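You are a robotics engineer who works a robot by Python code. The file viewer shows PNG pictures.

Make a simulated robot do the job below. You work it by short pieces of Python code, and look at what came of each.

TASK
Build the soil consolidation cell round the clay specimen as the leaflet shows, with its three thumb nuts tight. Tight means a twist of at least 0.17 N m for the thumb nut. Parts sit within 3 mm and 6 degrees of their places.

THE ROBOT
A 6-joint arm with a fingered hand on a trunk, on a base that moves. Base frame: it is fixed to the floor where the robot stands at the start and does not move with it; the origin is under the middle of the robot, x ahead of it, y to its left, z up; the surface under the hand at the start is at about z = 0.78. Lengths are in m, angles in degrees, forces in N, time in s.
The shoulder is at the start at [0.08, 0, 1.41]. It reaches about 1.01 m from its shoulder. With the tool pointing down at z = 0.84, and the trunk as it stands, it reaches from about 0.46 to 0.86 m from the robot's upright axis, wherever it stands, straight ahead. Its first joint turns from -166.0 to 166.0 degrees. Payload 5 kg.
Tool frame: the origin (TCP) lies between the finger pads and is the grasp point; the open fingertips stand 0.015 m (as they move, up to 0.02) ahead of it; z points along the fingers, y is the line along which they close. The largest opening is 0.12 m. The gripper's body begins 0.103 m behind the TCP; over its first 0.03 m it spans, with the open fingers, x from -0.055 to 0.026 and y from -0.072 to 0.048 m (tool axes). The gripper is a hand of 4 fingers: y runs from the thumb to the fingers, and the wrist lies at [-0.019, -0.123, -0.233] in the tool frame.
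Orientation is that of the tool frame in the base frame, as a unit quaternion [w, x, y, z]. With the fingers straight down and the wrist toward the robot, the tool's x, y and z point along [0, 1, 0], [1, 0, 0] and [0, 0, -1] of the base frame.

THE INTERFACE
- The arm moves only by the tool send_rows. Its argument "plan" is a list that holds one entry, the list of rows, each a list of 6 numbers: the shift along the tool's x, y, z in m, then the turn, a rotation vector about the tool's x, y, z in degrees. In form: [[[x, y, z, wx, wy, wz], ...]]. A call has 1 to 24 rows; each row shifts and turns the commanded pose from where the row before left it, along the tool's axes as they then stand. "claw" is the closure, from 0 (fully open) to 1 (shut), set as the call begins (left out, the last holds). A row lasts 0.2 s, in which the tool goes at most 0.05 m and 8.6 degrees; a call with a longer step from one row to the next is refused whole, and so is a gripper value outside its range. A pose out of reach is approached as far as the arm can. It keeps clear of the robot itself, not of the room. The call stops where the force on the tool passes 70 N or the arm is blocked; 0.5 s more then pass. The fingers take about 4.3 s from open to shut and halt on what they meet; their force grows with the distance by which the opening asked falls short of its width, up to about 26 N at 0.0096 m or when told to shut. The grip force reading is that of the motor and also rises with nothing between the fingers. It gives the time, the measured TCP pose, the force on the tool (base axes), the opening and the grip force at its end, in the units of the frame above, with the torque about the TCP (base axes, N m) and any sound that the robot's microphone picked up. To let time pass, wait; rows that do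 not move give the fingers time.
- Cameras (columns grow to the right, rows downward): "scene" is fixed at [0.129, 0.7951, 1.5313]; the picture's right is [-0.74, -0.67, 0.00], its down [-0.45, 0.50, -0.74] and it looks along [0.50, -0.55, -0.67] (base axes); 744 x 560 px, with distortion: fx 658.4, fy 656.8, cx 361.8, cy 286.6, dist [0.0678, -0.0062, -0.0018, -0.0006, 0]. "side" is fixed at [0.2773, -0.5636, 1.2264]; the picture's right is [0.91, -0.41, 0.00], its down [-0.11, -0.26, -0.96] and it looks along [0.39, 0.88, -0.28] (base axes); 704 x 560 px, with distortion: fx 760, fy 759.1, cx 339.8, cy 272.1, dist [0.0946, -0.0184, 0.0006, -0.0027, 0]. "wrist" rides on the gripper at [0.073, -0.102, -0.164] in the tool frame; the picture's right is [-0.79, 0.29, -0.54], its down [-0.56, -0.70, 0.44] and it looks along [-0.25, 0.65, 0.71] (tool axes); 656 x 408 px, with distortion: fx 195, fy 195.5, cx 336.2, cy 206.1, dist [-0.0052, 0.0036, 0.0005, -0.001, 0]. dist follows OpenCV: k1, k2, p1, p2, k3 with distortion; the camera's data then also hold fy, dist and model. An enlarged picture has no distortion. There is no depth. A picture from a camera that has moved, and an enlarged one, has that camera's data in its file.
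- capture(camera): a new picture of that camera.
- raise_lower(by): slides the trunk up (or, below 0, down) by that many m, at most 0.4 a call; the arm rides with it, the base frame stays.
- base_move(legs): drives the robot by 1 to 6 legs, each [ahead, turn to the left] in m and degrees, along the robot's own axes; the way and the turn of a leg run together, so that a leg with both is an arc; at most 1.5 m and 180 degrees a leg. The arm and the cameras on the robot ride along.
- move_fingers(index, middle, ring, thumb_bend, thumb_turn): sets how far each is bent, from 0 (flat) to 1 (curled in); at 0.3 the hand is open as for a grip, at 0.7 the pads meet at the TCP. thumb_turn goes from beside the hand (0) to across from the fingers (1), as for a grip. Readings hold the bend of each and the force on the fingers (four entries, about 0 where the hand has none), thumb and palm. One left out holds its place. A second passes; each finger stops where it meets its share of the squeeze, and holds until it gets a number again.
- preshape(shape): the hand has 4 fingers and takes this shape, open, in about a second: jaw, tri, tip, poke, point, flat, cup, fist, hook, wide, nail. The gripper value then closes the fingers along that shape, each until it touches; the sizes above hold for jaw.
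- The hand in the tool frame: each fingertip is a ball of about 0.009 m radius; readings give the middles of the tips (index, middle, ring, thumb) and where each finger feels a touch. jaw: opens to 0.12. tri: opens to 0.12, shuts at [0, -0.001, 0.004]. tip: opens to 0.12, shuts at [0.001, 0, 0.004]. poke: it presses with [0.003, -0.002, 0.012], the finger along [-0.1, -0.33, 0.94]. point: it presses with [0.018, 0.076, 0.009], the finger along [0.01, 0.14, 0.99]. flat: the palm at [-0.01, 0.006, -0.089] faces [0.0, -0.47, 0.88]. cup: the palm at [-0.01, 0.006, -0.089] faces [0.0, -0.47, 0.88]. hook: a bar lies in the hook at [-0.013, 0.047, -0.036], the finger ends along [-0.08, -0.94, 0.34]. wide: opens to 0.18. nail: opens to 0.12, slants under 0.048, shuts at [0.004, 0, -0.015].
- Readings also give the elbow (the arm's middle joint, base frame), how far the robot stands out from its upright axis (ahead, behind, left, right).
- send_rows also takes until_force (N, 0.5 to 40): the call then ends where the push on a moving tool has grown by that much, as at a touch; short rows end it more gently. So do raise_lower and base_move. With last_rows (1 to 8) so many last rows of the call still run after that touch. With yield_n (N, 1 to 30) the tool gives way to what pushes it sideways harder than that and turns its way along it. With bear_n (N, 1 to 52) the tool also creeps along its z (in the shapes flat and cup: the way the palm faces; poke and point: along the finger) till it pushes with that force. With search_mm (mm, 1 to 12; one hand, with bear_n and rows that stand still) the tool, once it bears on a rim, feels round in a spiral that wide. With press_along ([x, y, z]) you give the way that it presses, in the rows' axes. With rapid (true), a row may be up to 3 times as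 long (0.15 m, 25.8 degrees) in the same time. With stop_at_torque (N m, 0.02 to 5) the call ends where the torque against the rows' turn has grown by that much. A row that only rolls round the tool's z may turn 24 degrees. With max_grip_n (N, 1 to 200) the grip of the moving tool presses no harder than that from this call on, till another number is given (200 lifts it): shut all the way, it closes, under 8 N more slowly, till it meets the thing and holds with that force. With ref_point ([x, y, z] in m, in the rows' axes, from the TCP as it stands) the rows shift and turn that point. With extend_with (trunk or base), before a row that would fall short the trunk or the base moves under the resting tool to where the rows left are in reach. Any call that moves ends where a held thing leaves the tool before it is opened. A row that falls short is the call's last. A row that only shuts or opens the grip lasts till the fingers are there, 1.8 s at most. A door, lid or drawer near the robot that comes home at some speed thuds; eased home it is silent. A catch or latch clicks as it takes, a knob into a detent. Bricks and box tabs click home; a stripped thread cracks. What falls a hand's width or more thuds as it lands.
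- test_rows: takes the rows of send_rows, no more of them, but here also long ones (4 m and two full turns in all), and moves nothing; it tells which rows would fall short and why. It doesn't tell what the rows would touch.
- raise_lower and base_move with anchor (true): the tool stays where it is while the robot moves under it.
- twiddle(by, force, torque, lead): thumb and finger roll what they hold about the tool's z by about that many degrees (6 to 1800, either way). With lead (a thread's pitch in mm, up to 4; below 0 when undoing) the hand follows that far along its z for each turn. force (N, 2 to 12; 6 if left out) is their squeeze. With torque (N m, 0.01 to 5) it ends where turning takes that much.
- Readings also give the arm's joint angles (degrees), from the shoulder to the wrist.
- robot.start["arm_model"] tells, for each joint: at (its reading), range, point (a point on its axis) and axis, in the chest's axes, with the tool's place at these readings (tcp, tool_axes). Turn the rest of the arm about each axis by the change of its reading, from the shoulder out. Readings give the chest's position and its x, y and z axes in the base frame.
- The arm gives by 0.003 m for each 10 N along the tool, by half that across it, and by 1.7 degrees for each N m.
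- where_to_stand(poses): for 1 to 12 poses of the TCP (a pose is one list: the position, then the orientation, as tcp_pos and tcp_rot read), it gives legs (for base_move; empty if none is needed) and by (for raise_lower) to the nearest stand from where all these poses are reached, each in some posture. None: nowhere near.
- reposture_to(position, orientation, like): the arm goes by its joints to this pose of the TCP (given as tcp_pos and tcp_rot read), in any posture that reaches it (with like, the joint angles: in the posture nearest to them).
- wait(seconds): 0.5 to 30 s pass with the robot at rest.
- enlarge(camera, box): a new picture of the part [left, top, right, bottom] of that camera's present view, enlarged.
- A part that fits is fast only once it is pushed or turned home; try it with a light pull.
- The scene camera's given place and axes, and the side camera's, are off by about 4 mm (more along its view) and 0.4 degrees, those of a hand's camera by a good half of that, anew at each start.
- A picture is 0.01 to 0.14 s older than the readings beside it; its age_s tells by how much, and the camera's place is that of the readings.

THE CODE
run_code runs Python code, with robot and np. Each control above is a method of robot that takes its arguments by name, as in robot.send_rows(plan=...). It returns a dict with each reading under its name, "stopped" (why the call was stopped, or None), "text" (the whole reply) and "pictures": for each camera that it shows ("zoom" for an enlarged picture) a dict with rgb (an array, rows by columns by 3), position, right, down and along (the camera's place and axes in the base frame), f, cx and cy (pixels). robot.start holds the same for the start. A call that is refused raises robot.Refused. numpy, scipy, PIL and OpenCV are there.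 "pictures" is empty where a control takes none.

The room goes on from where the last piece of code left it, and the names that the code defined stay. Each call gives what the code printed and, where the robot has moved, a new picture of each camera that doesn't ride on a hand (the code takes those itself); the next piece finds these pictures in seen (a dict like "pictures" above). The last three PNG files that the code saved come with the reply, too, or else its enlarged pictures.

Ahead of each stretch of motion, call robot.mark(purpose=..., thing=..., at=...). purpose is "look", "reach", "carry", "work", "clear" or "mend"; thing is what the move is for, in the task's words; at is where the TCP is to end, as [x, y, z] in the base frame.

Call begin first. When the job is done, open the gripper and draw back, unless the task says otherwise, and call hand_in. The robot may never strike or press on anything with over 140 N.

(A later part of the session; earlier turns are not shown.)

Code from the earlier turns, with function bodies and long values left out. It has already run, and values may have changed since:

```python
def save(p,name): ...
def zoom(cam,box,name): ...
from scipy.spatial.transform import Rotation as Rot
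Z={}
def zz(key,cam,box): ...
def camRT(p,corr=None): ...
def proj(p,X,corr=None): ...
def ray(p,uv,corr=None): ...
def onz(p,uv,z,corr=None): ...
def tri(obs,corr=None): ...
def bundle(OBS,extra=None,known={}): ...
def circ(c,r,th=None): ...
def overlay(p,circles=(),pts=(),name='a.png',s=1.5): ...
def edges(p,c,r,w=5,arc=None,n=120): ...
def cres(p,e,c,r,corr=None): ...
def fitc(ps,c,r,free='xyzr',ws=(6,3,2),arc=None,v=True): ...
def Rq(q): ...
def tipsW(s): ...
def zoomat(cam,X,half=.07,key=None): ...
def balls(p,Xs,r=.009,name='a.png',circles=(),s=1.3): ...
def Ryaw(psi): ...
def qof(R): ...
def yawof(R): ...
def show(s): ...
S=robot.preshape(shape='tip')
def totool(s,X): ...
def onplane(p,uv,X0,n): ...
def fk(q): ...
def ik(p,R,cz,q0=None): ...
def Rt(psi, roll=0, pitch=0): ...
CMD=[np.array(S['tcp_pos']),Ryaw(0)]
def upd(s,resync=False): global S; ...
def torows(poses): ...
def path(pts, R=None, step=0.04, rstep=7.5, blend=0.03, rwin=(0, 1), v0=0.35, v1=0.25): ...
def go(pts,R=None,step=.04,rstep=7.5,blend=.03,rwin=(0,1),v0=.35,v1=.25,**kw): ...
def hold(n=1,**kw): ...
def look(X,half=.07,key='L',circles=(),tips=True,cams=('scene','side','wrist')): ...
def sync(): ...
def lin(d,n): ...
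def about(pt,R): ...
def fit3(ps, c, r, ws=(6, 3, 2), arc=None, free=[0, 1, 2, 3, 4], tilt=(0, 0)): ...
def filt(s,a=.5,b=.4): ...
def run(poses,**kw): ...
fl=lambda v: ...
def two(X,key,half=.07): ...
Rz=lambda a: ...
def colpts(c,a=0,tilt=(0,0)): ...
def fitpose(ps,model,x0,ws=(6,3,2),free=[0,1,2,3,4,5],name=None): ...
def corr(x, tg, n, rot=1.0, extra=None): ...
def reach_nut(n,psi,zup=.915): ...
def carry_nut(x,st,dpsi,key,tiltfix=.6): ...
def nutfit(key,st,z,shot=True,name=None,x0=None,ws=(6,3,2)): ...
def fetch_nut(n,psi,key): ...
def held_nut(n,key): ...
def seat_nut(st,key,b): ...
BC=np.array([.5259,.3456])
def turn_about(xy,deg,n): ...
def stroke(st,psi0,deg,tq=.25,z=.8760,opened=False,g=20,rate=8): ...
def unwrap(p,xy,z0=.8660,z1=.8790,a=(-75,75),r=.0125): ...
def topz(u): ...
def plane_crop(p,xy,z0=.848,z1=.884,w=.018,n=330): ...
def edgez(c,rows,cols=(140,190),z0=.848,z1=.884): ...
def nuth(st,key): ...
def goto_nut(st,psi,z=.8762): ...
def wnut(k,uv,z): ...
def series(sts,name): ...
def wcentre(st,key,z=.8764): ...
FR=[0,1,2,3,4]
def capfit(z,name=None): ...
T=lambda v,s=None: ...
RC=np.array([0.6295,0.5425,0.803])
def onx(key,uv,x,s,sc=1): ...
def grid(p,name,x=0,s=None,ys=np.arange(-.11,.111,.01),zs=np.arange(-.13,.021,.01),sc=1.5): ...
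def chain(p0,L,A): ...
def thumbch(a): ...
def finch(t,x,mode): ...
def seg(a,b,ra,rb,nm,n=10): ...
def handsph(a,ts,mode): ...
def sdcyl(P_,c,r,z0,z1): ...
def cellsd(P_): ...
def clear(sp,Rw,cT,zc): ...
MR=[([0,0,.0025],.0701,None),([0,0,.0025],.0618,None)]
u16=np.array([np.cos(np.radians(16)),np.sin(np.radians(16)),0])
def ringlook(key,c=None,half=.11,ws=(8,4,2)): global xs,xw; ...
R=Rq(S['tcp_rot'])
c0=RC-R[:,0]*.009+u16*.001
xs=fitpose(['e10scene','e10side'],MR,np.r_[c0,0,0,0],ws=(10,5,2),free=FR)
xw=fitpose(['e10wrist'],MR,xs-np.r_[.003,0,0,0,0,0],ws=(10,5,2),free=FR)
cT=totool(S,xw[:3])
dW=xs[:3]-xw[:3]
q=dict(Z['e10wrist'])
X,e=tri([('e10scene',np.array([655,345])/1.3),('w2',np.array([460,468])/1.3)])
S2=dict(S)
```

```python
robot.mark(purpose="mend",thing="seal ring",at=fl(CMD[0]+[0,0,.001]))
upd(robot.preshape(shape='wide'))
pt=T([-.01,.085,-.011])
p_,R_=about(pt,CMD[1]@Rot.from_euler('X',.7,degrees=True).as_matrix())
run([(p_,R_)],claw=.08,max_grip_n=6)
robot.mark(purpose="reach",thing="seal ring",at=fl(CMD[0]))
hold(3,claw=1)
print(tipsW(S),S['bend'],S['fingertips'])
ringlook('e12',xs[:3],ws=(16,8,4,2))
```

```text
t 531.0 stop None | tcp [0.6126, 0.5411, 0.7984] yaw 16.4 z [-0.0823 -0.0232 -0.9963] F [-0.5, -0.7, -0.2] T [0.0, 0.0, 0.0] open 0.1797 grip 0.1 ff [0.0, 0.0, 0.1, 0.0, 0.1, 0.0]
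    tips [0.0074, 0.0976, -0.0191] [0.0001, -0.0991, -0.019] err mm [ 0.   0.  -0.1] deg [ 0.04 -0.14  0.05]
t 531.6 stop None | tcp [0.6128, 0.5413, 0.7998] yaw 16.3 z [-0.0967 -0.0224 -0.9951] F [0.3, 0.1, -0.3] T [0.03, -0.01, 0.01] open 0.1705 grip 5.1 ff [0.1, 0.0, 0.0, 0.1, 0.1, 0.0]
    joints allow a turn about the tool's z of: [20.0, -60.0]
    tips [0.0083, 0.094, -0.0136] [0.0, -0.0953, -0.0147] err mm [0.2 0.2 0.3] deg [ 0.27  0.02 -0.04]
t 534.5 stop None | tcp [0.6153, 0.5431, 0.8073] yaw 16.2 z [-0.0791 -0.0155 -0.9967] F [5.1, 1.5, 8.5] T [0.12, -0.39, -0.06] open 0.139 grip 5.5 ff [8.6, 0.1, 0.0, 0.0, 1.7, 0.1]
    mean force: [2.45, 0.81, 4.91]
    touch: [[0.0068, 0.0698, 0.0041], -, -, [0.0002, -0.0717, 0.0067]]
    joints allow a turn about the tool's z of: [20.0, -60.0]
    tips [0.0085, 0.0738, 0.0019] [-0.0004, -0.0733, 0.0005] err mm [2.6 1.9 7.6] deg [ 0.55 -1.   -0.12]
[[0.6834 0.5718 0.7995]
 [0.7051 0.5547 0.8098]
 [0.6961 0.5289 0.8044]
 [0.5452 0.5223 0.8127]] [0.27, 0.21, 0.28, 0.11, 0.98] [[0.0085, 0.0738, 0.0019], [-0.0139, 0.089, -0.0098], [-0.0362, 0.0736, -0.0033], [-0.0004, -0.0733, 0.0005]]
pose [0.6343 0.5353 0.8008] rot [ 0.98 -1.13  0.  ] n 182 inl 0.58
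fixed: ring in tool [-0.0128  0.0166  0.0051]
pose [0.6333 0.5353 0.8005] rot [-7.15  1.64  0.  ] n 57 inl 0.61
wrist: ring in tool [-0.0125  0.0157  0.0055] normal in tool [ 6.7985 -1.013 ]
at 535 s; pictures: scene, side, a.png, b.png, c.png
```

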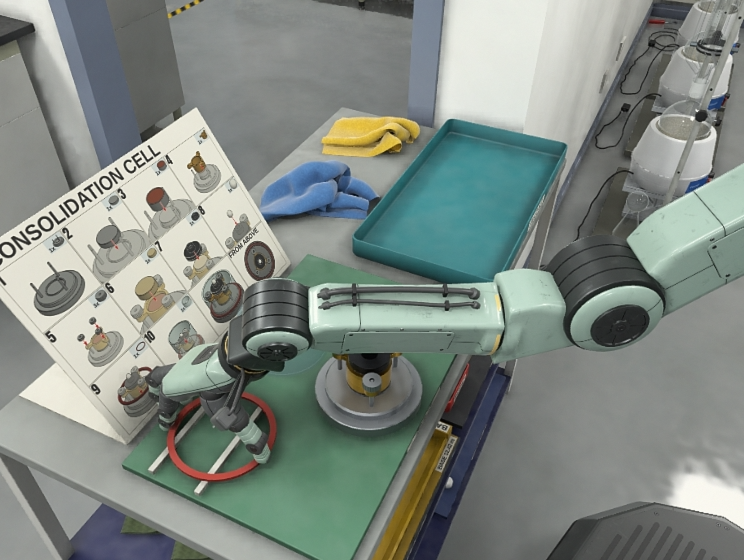

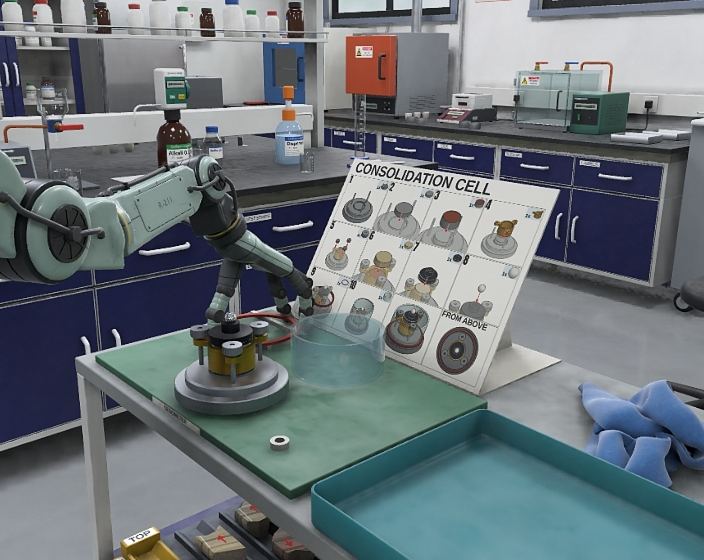

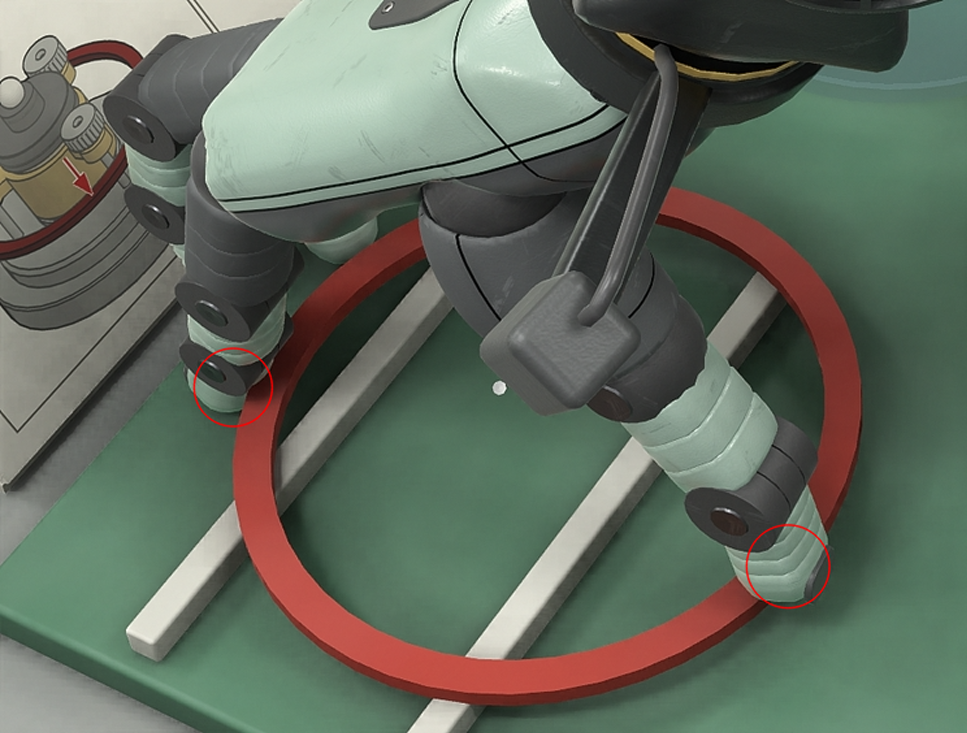

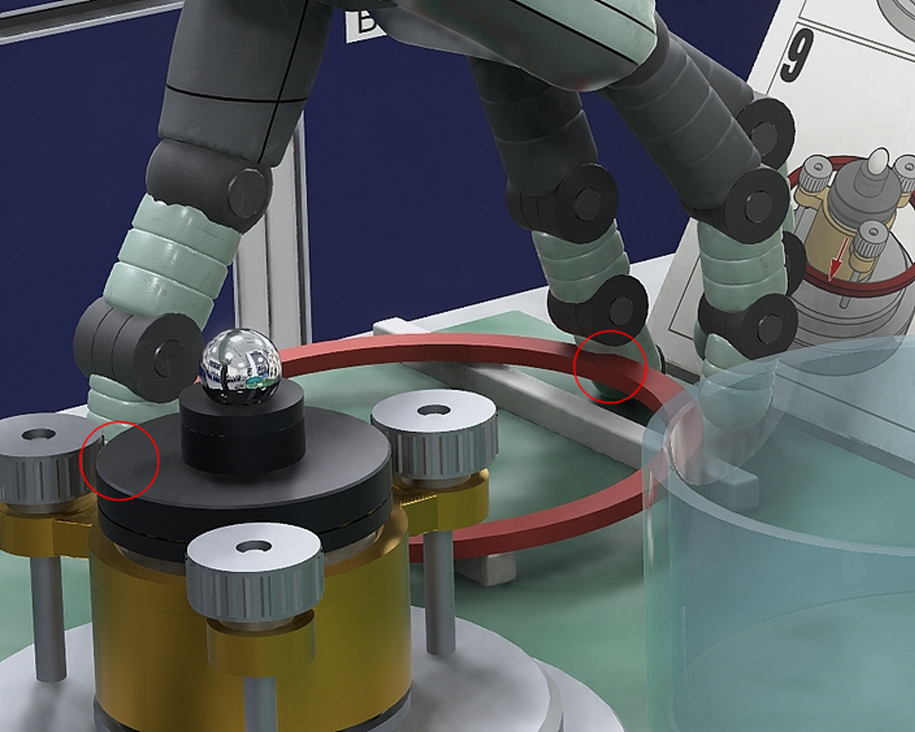

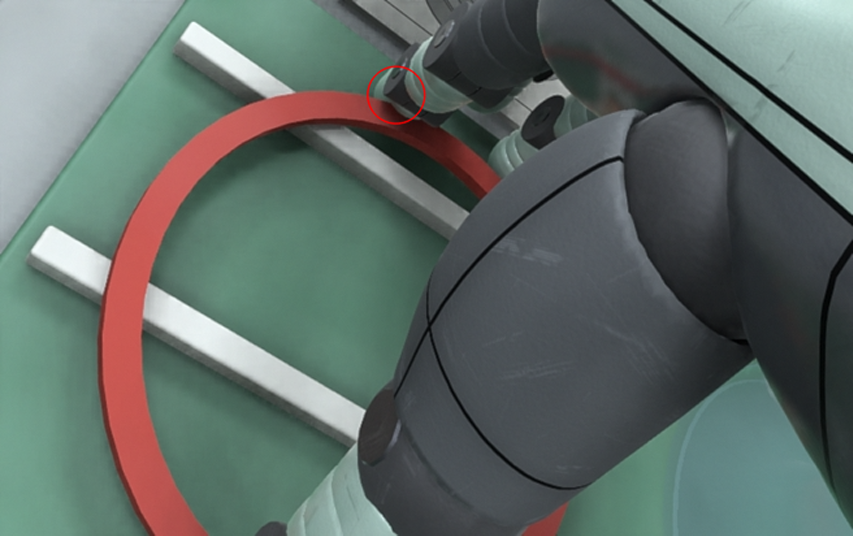

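```python
S2=dict(S);S2['tcp_pos']=np.array(S['tcp_pos'])+[.003,0,.0005]
for nm,uv,x in [('idx PIP',(587,204),-.003),('idx DIP',(620,310),-.003),('rng PIP',(760,205),-.047),('rng DIP',(770,325),-.047),('mid PIP',(765,133),-.025),('th MCP',(246,192),-.0155),('th IP',(172,356),-.013),('th base',(250,40),0)]: print(nm,onx('e12side',uv,x,S2,1.3))
sync()
robot.mark(purpose="mend",thing="seal ring",at=fl(CMD[0]))
hold(1,claw=.10)
print(tipsW(S),S['bend'],S['fingertips'])
c0=np.array([.6321,.5361,.803])-u16*.016
ringlook('e13',c0,ws=(20,12,6,3,2))
```

```text
idx PIP [ -3.      52.0951 -44.969 ]
idx DIP [ -3.      63.9053 -16.3342]
rng PIP [-47.      70.7212 -53.3668]
rng DIP [-47.      76.017  -22.5839]
mid PIP [-25.      88.7438 -63.9194]
th MCP [-15.5    -54.4087 -64.1933]
th IP [-13.     -71.1756 -26.8501]
th base [  0.     -44.6726 -95.4362]
t 536.5 stop None | tcp [0.617, 0.5422, 0.8086] yaw 16.1 z [-0.068  -0.0139 -0.9976] F [-0.7, 0.2, -0.1] T [-0.03, 0.01, 0.0] open 0.1623 grip 0.0 ff [0.0, 0.0, 0.0, 0.0, 0.0, 0.0]
    mean force: [0.29, -0.05, 0.75]
    joints allow a turn about the tool's z of: [20.0, -60.0]
    tips [0.0068, 0.0899, -0.012] [0.0001, -0.0917, -0.0112] err mm [ 1.7 -0.9  1.3] deg [ 0.09 -0.64 -0.09]
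[[0.7021 0.5738 0.8144]
 [0.7077 0.554  0.8126]
 [0.7149 0.5327 0.8159]
 [0.5298 0.5171 0.8261]] [0.2, 0.21, 0.18, 0.0, 1.0] [[0.0068, 0.0899, -0.012], [-0.0138, 0.0899, -0.0103], [-0.0362, 0.0907, -0.0138], [0.0001, -0.0917, -0.0112]]
pose [0.6111 0.5281 0.803 ] rot [0.08 0.12 0.  ] n 489 inl 0.81
fixed: ring in tool [-0.012  -0.0092  0.0062]
pose [0.6081 0.5279 0.8027] rot [ 0.41 -0.29  0.  ] n 167 inl 0.95
wrist: ring in tool [-0.0113 -0.0121  0.0067] normal in tool [-0.0025 -4.3517]
at 536 s; pictures: scene, side, a.png, b.png, c.png
```

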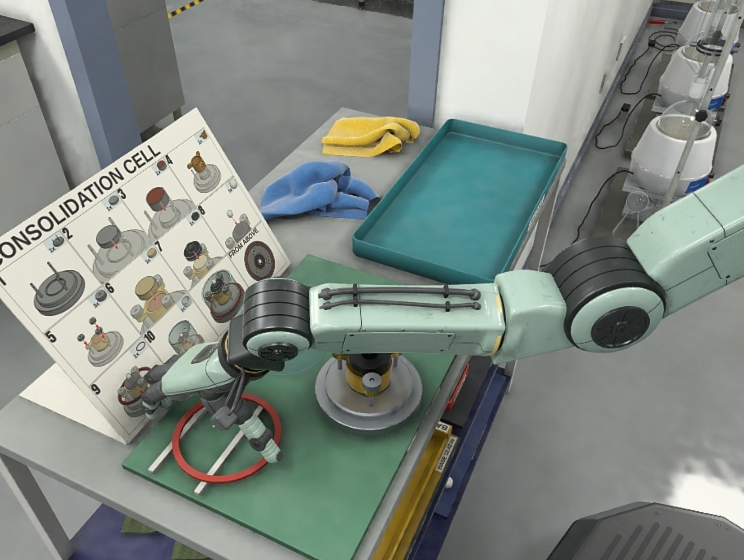

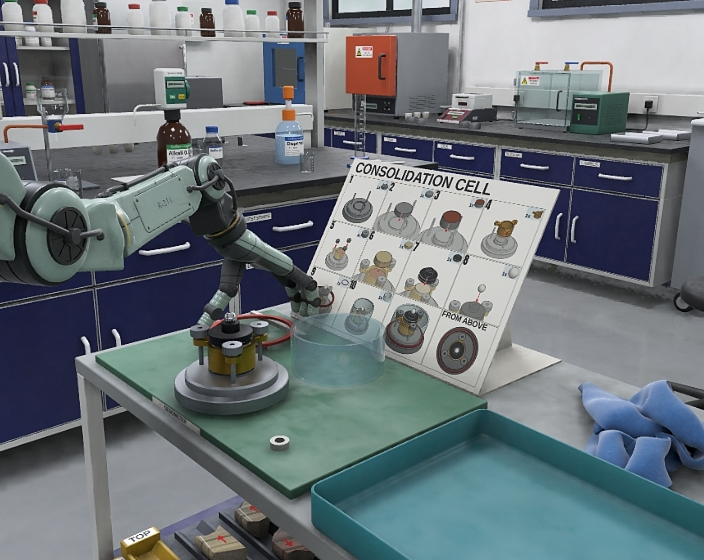

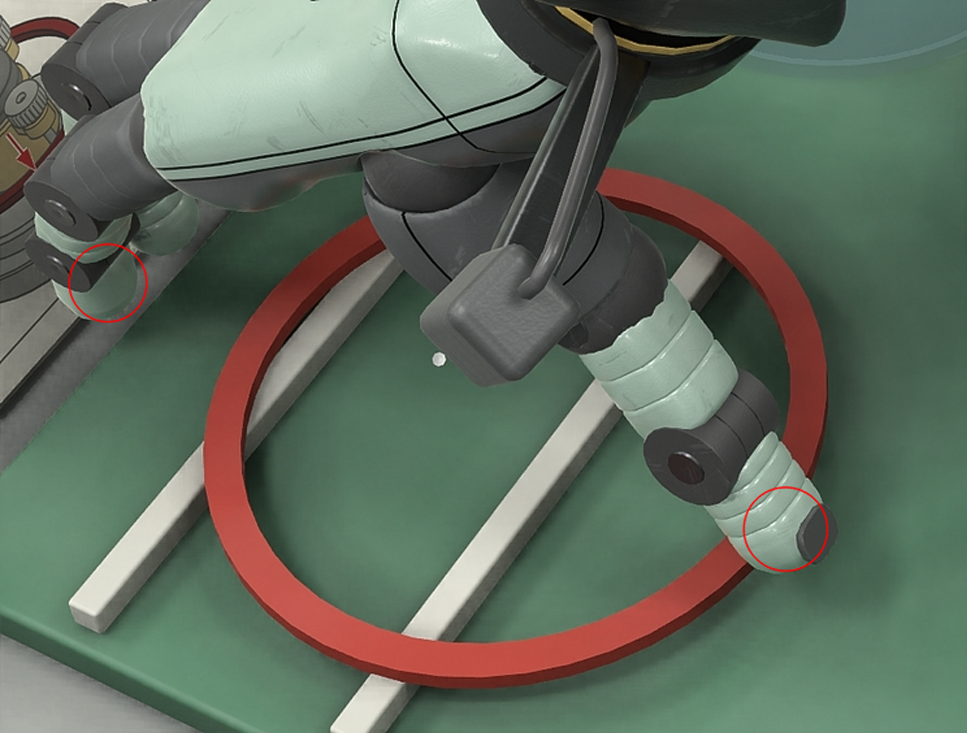

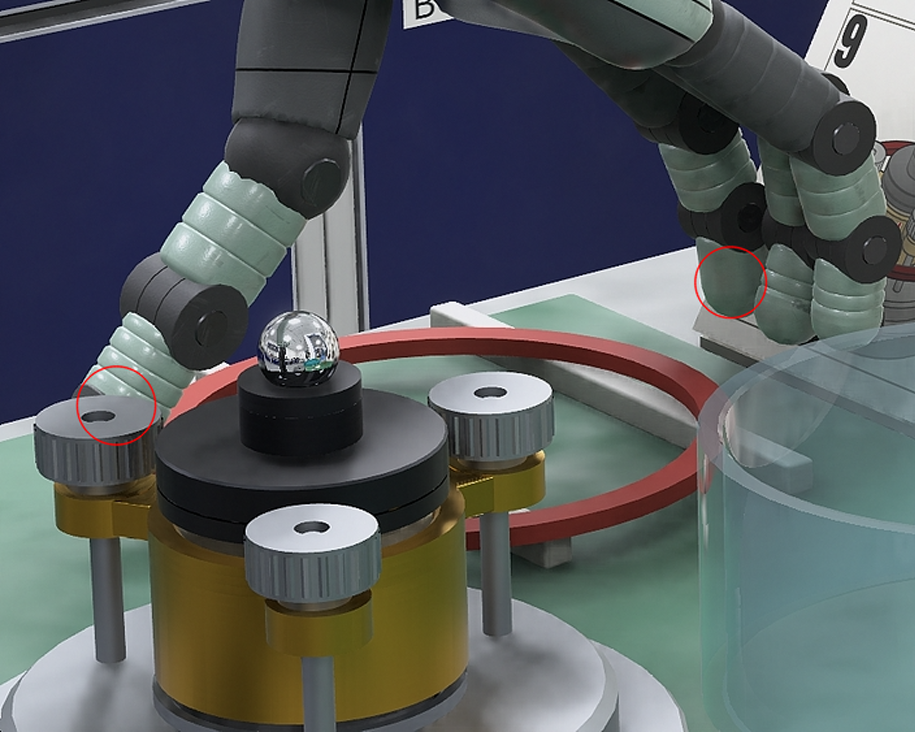

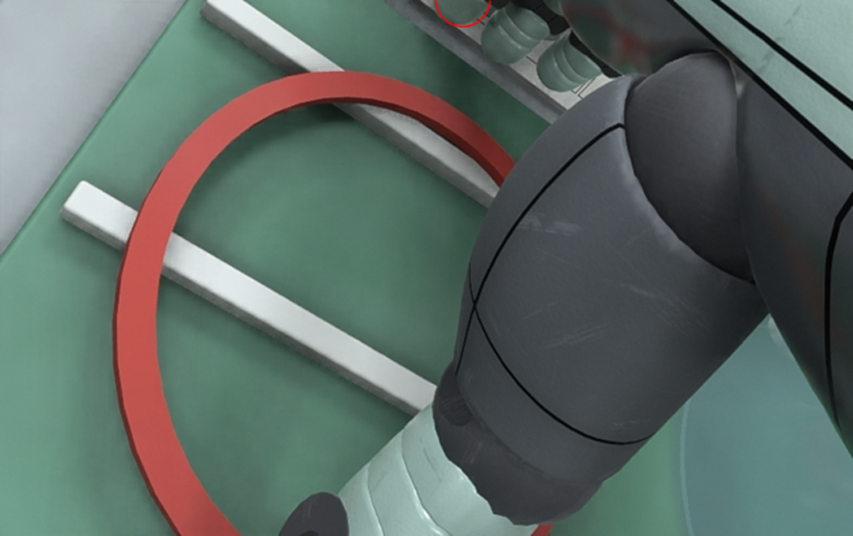

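```python
RC2=xs[:3].copy()
R=Rt(16,0,-.2)
tg=xw[:3]-R@np.array([-.005,-.0005,0]);tg[2]=.8025
robot.mark(purpose="mend",thing="seal ring",at=fl(tg))
go([tg],R,step=.008,rstep=2.5,claw=.13,until_force=3)
print(tipsW(S),S['bend'],S['fingertips'])
ringlook('e14',RC2)
```

```text
t 537.6 stop None | tcp [0.6021, 0.5315, 0.7952] yaw 16.3 z [-0.012  -0.006  -0.9999] F [-0.1, 0.4, 1.4] T [0.03, -0.11, 0.0] open 0.1568 grip 0.1 ff [0.1, 1.6, 0.0, 0.1, 0.0, 0.0]
    touch: [-, [-0.0096, 0.0906, 0.002], -, -]
    joints allow a turn about the tool's z of: [40.0, -80.0]
    tips [0.0085, 0.0856, -0.0066] [0.0003, -0.0857, -0.0079] err mm [-5.1 -1.4 -7.3] deg [-0.4   0.88  0.26]
[[0.682  0.5637 0.8006]
 [0.6895 0.5423 0.8025]
 [0.6973 0.5218 0.8055]
 [0.5198 0.5078 0.8042]] [0.23, 0.22, 0.2, 0.0, 1.0] [[0.0085, 0.0856, -0.0066], [-0.0141, 0.0868, -0.0084], [-0.036, 0.0885, -0.0114], [0.0003, -0.0857, -0.0079]]
pose [0.611 0.528 0.803] rot [0.11 0.21 0.  ] n 437 inl 0.76
fixed: ring in tool [-0.0058  0.0075 -0.0079]
pose [0.608  0.5281 0.8038] rot [ 0.17 -0.09  0.  ] n 181 inl 0.97
wrist: ring in tool [-0.0049  0.0046 -0.0087] normal in tool [-0.2772 -0.887 ]
at 538 s; pictures: scene, side, a.png, b.png, c.png
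```

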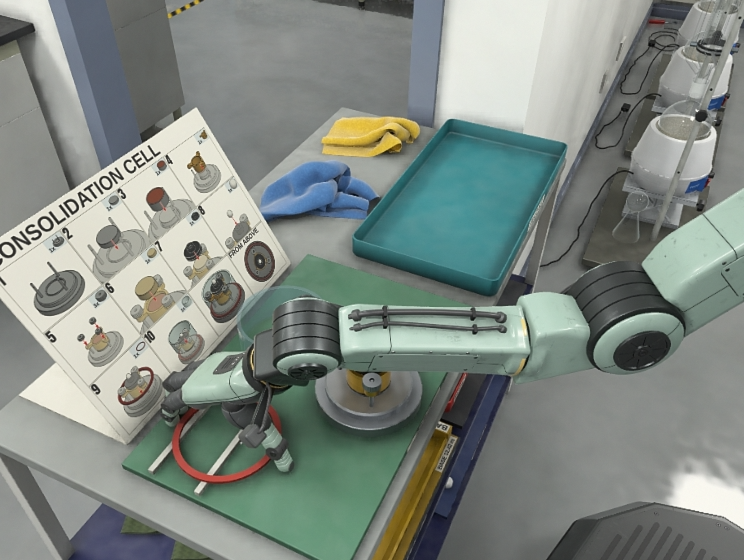

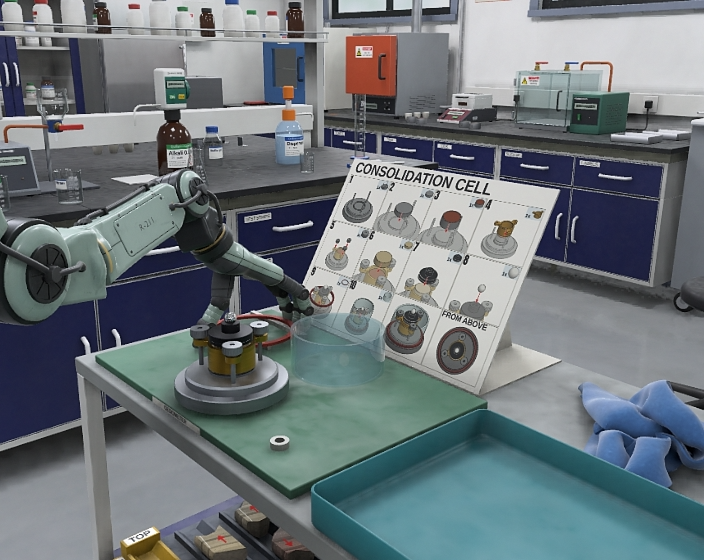

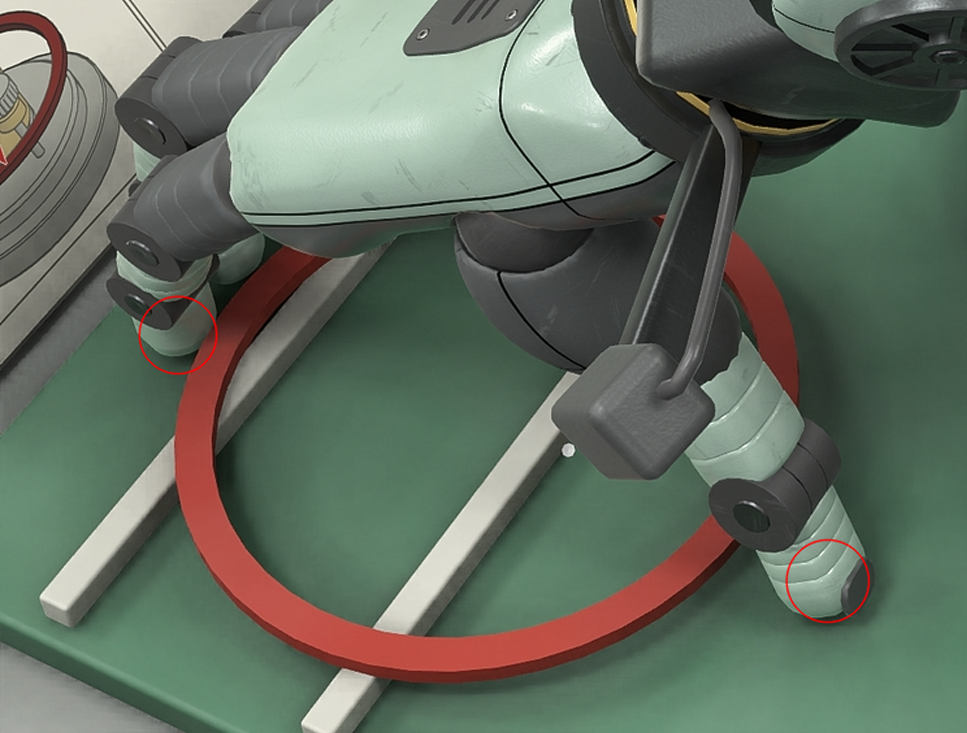

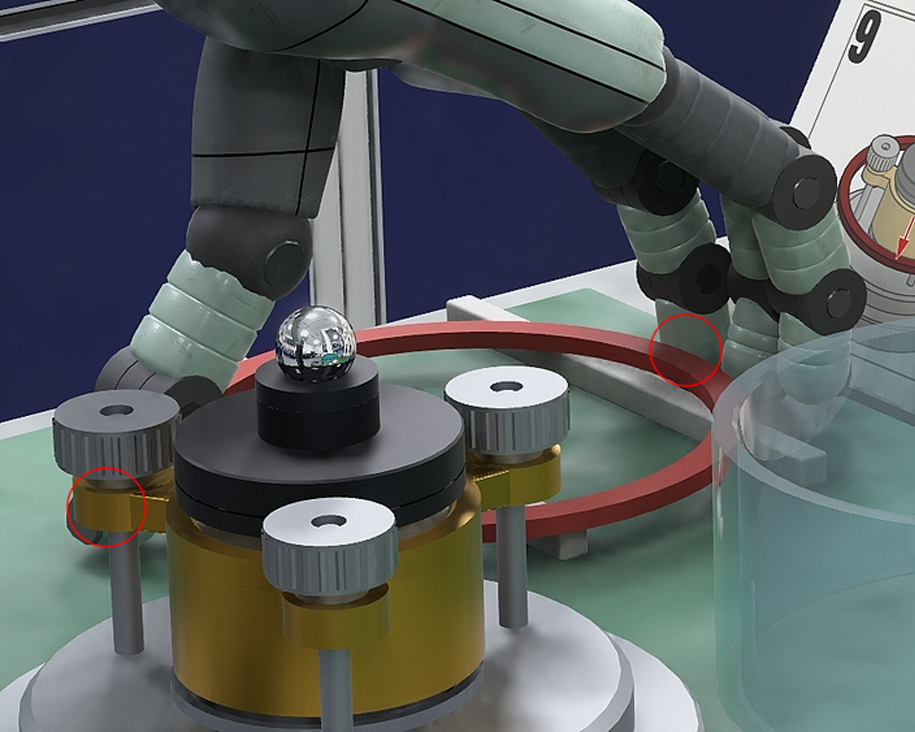

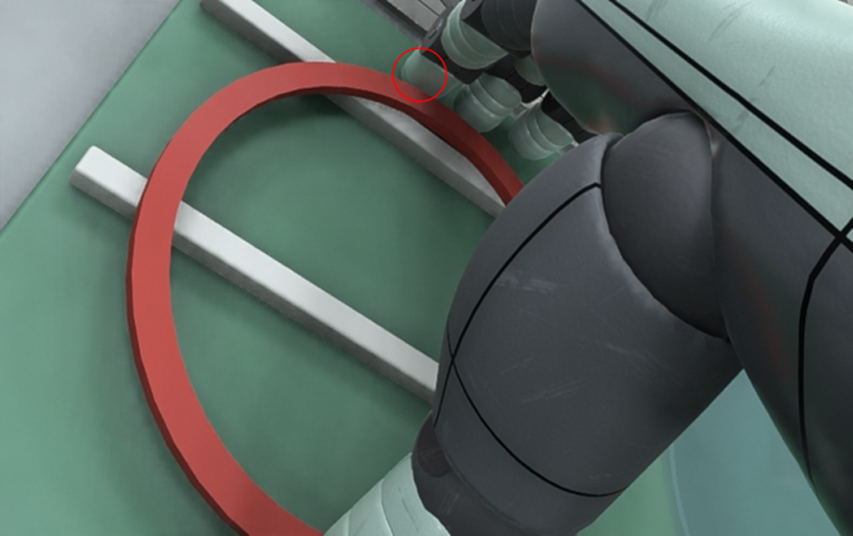

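```python
sync()
R=Rt(16,0,-.6)
tg=xw[:3]-R@np.array([-.005,-.0003,0]);tg[2]=.8031
go([tg],R,step=.006,rstep=2.5)
print(tipsW(S),S['bend'],S['fingertips'])
ringlook('e15',RC2)
```

```text
t 538.5 stop None | tcp [0.6074, 0.5321, 0.8038] yaw 16.1 z [ 0.0048 -0.0036 -1.    ] F [-0.1, -0.3, -0.5] T [-0.05, 0.0, 0.0] open 0.1568 grip 0.0 ff [0.0, 0.0, 0.0, 0.1, 0.1, 0.0]
    joints allow a turn about the tool's z of: [40.0, -80.0]
    tips [0.0079, 0.0873, -0.008] [-0.0004, -0.0891, -0.0085] err mm [ 0.5 -0.9  0.7] deg [-0.37  0.3   0.1 ]
[[0.689  0.5639 0.8121]
 [0.695  0.5432 0.8111]
 [0.7024 0.5221 0.8157]
 [0.5219 0.507  0.812 ]] [0.22, 0.22, 0.2, 0.0, 1.0] [[0.0079, 0.0873, -0.008], [-0.0137, 0.0873, -0.0069], [-0.036, 0.0885, -0.0114], [-0.0004, -0.0891, -0.0085]]
pose [0.6112 0.528  0.803 ] rot [0.09 0.09 0.  ] n 459 inl 0.77
fixed: ring in tool [-0.005   0.0025  0.0008]
pose [0.6111 0.5283 0.7995] rot [ 3.08 -0.15  0.  ] n 148 inl 0.76
wrist: ring in tool [-0.0046  0.0025  0.0044] normal in tool [-3.1853 -0.7943]
at 538 s; pictures: scene, side, a.png, b.png, c.png
```

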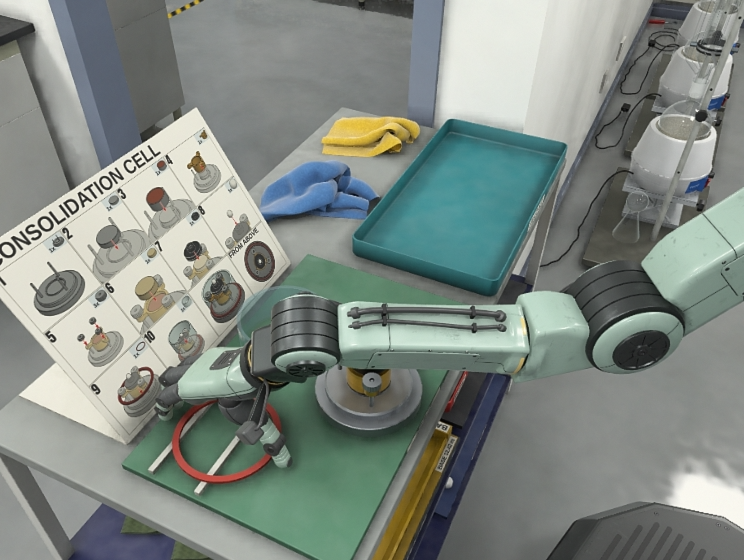

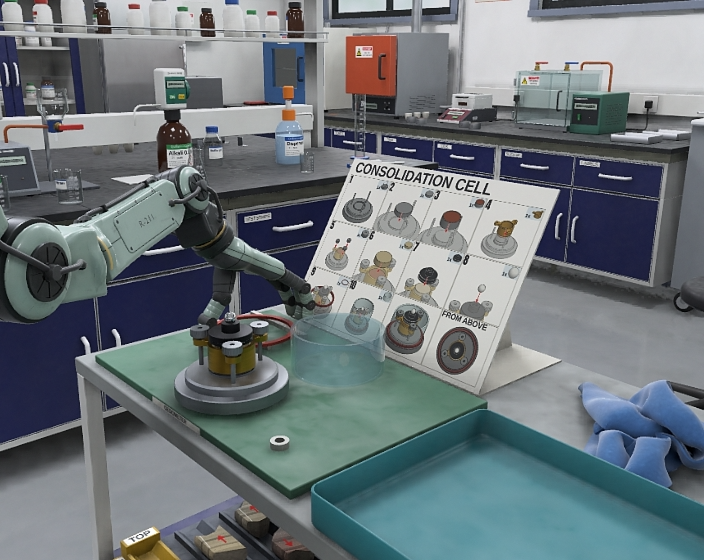

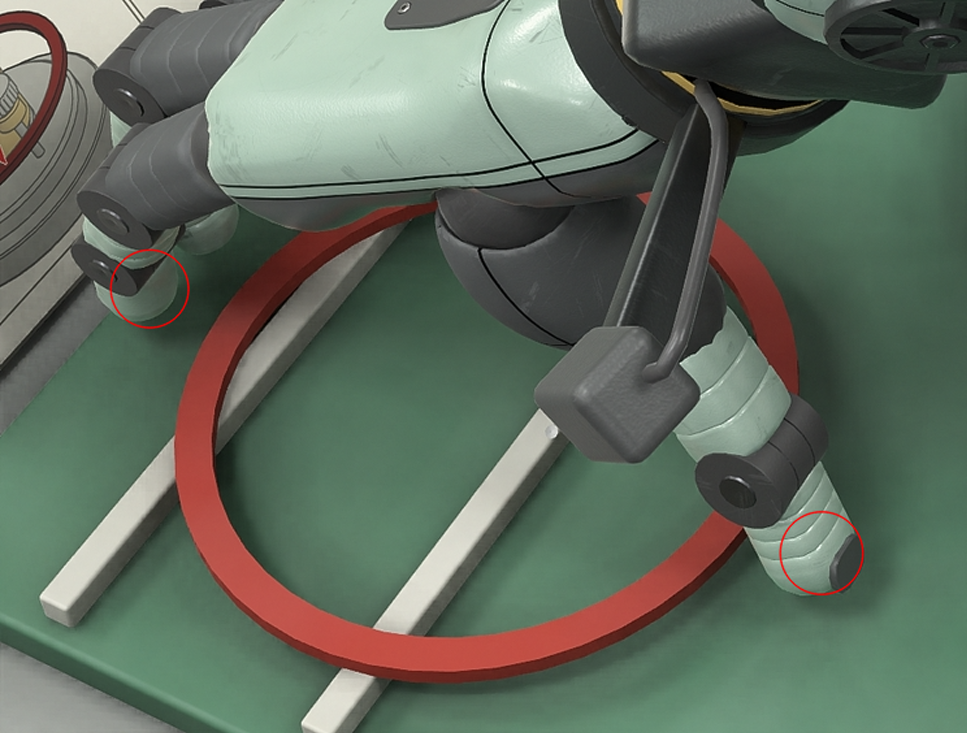

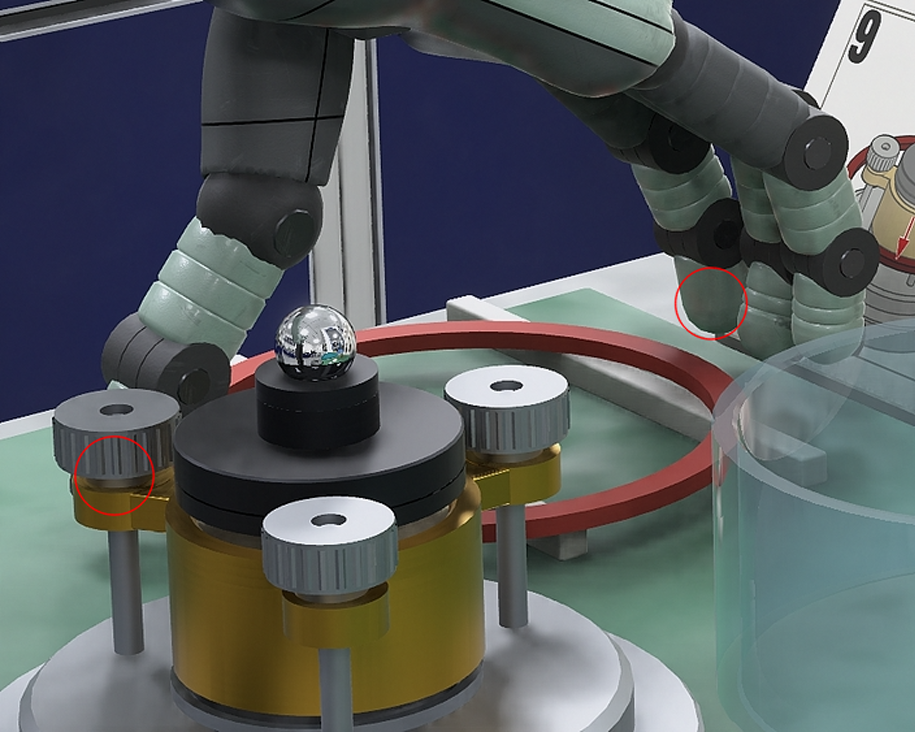

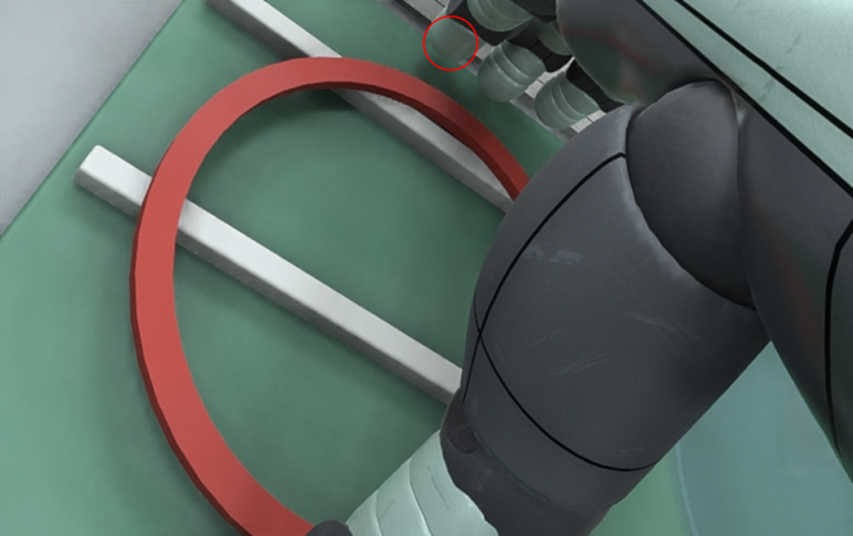

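```python
xw=fitpose(['e15wrist'],MR,np.r_[RC2-[.003,0,0],0,0,0],ws=(8,4,2),free=[0,1,2]);print(totool(S,xw[:3]))
def ringlook(key,c=None,half=.11,ws=(8,4,2),rot=(0,0,0),dw=(.003,0,0)):
    global xw,xs
    c=RC if c is None else np.array(c)
    look(c+[0,0,.015],half,key)
    xs=fitpose([key+'scene',key+'side'],MR,np.r_[c,rot],ws=ws,free=FR);print('fixed: ring in tool',totool(S,xs[:3]))
    xw=fitpose([key+'wrist'],MR,xs-np.r_[dw,0,0,0],ws=(10,5,3,2),free=[0,1,2]);print('wrist: ring in tool',totool(S,xw[:3]))
p_=lin([0,0,-.001],1)
run(p_*7,claw=1,max_grip_n=6)
print(tipsW(S),S['bend'],S['fingertips'])
ringlook('e16',RC2)
```

```text
pose [0.6093 0.5278 0.8049] rot [0. 0. 0.] n 184 inl 0.94
[-0.0046  0.0006 -0.0011]
t 541.3 stop None | tcp [0.6083, 0.5317, 0.8038] yaw 16.2 z [ 0.006 -0.002 -1.   ] F [-1.7, -0.6, 4.2] T [0.04, -0.13, 0.01] open 0.1302 grip 5.8 ff [5.8, 2.8, 1.5, 0.1, 10.1, 0.0]
    mean force: [-0.55, -0.76, 4.26]
    touch: [[0.006, 0.0653, 0.0003], [-0.0141, 0.0669, 0.0041], [-0.0338, 0.0599, 0.0011], [-0.0001, -0.0712, -0.0005]]
    joints allow a turn about the tool's z of: [40.0, -80.0]
    tips [0.0077, 0.073, 0.0017] [0.0, -0.0783, -0.0037] err mm [ 1.2 -0.9  1.3] deg [-0.13  0.11  0.13]
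[[0.6763 0.5594 0.8025]
 [0.6834 0.539  0.8005]
 [0.6841 0.5169 0.8026]
 [0.5331 0.5099 0.8071]] [0.27, 0.28, 0.31, 0.1, 0.97] [[0.0077, 0.073, 0.0017], [-0.0139, 0.0741, 0.0037], [-0.0353, 0.0687, 0.0017], [0.0, -0.0783, -0.0037]]
pose [0.6098 0.5275 0.803 ] rot [0.04 0.11 0.  ] n 441 inl 0.83
fixed: ring in tool [-0.0044  0.0003  0.0008]
pose [0.6054 0.5272 0.8042] rot [0.04 0.11 0.  ] n 160 inl 0.94
wrist: ring in tool [-0.0036 -0.004  -0.0004]
at 541 s; pictures: scene, side, a.png, b.png, c.png
```

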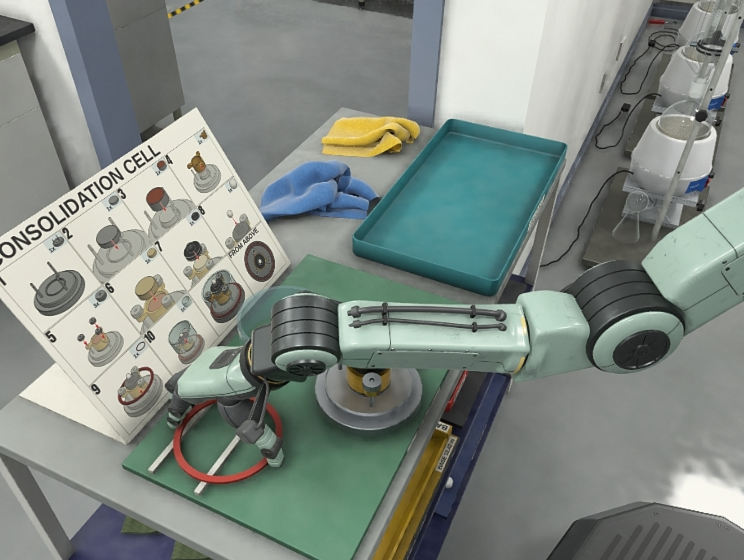

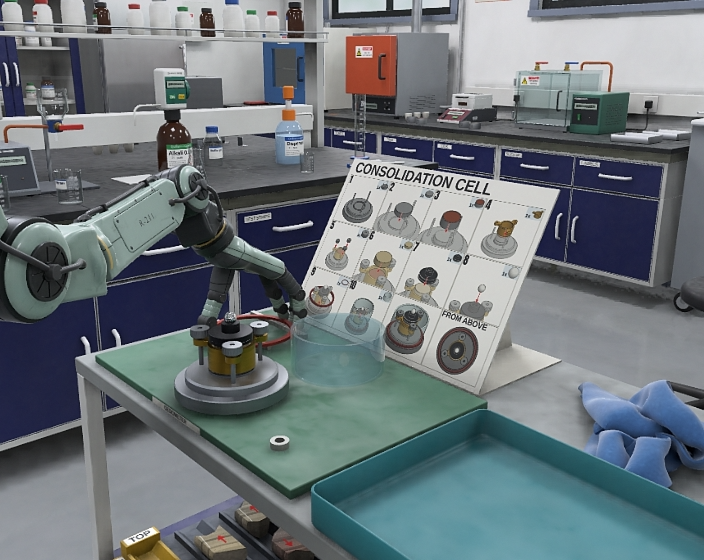

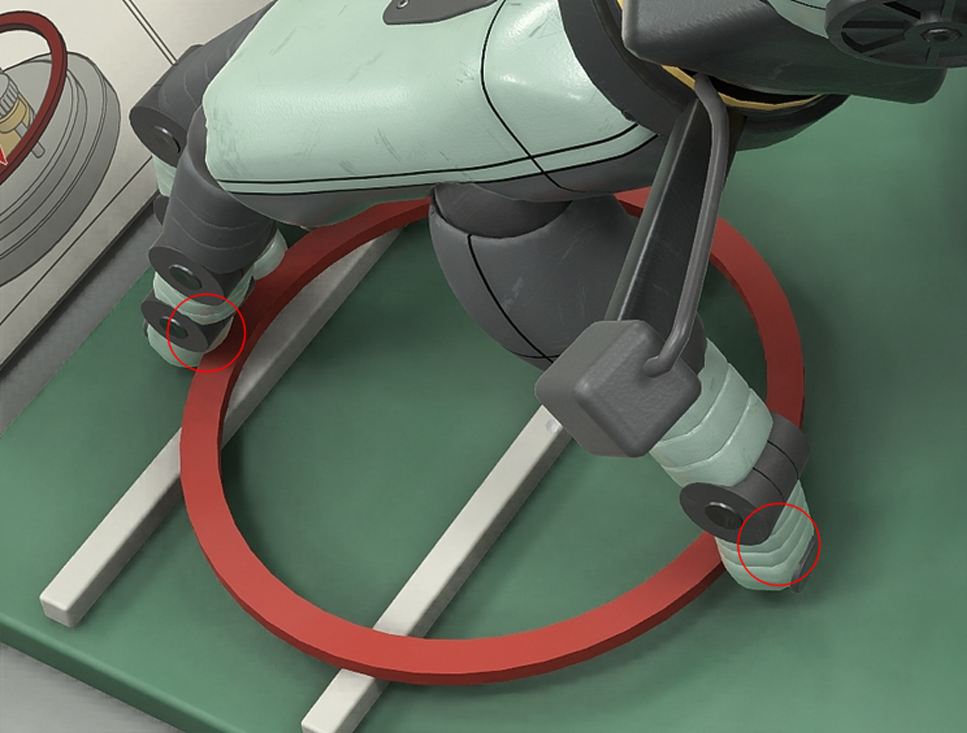

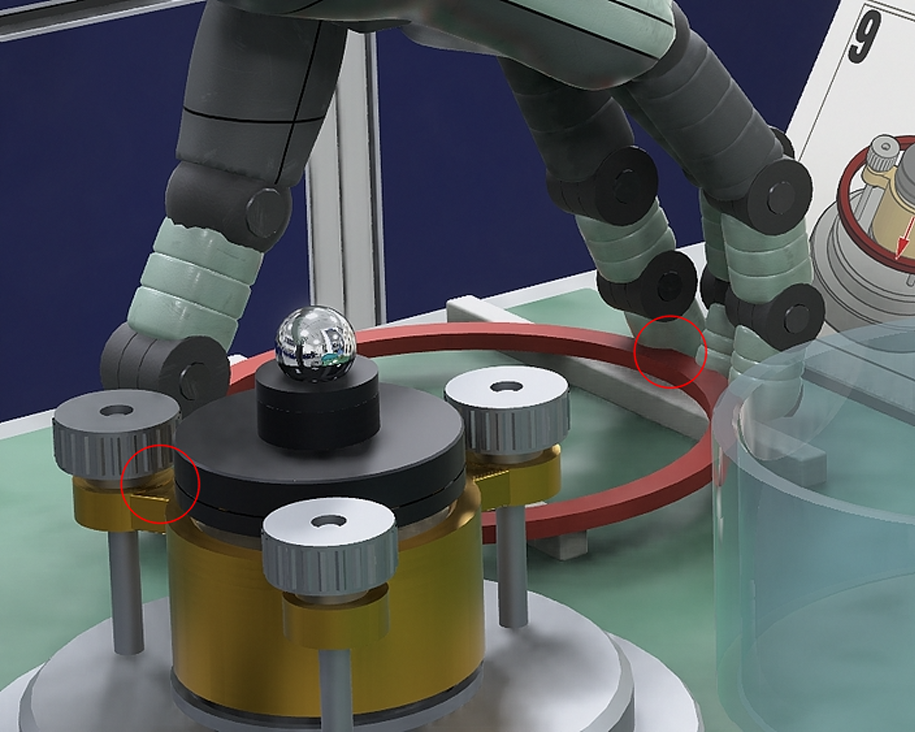

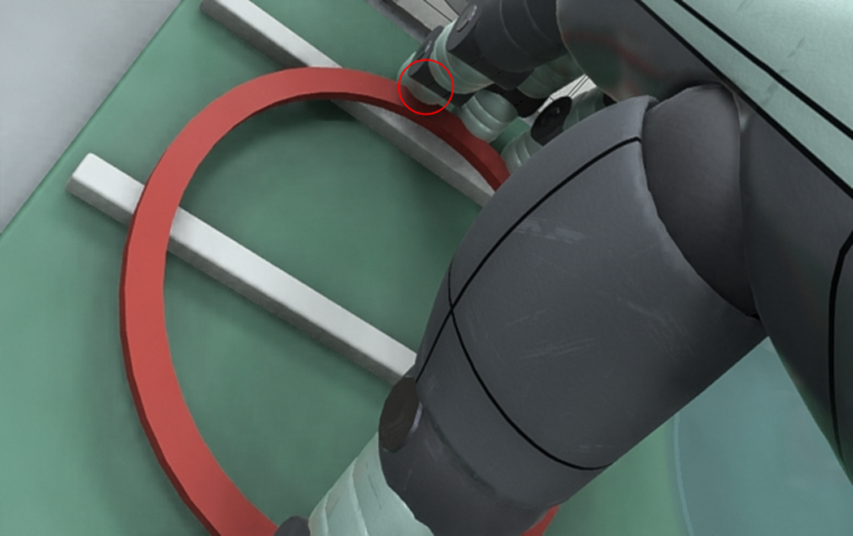

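```python
RC3=xs[:3].copy()
robot.mark(purpose="carry",thing="seal ring",at=fl([BC[0]+.003,BC[1]+.003,.822]))
run(lin([0,0,.008],3))
ringlook('e17',RC3+[0,0,.0065],ws=(14,8,4,2))
print(S['fingertips'])
```

```text
t 542.2 stop None | tcp [0.608, 0.5315, 0.8085] yaw 16.1 z [ 0.0052 -0.0064 -1.    ] F [-0.1, 0.6, -0.6] T [0.02, 0.0, 0.03] open 0.1305 grip 6.5 ff [5.3, 2.8, 1.0, 0.0, 8.7, 0.0]
    touch: [[0.0073, 0.0659, 0.0022], [-0.0143, 0.066, 0.0029], [-0.0331, 0.0613, 0.0009], [-0.0001, -0.0713, 0.0]]
    joints allow a turn about the tool's z of: [40.0, -80.0]
    tips [0.0077, 0.073, 0.0017] [0.0, -0.0783, -0.0037] err mm [ 0.3 -0.6 -2.6] deg [-0.33  0.11  0.01]
pose [0.6101 0.5269 0.8077] rot [-1.88  0.02  0.  ] n 442 inl 0.81
fixed: ring in tool [-0.005   0.0008  0.0008]
pose [0.6065 0.5268 0.8077] rot [-1.88  0.02  0.  ] n 169 inl 0.95
wrist: ring in tool [-0.0041 -0.0027  0.0009]
[[0.0077, 0.073, 0.0017], [-0.0139, 0.0741, 0.0037], [-0.0365, 0.0675, 0.0001], [0.0, -0.0783, -0.0037]]
at 542 s; pictures: scene, side, a.png, b.png, c.png
```

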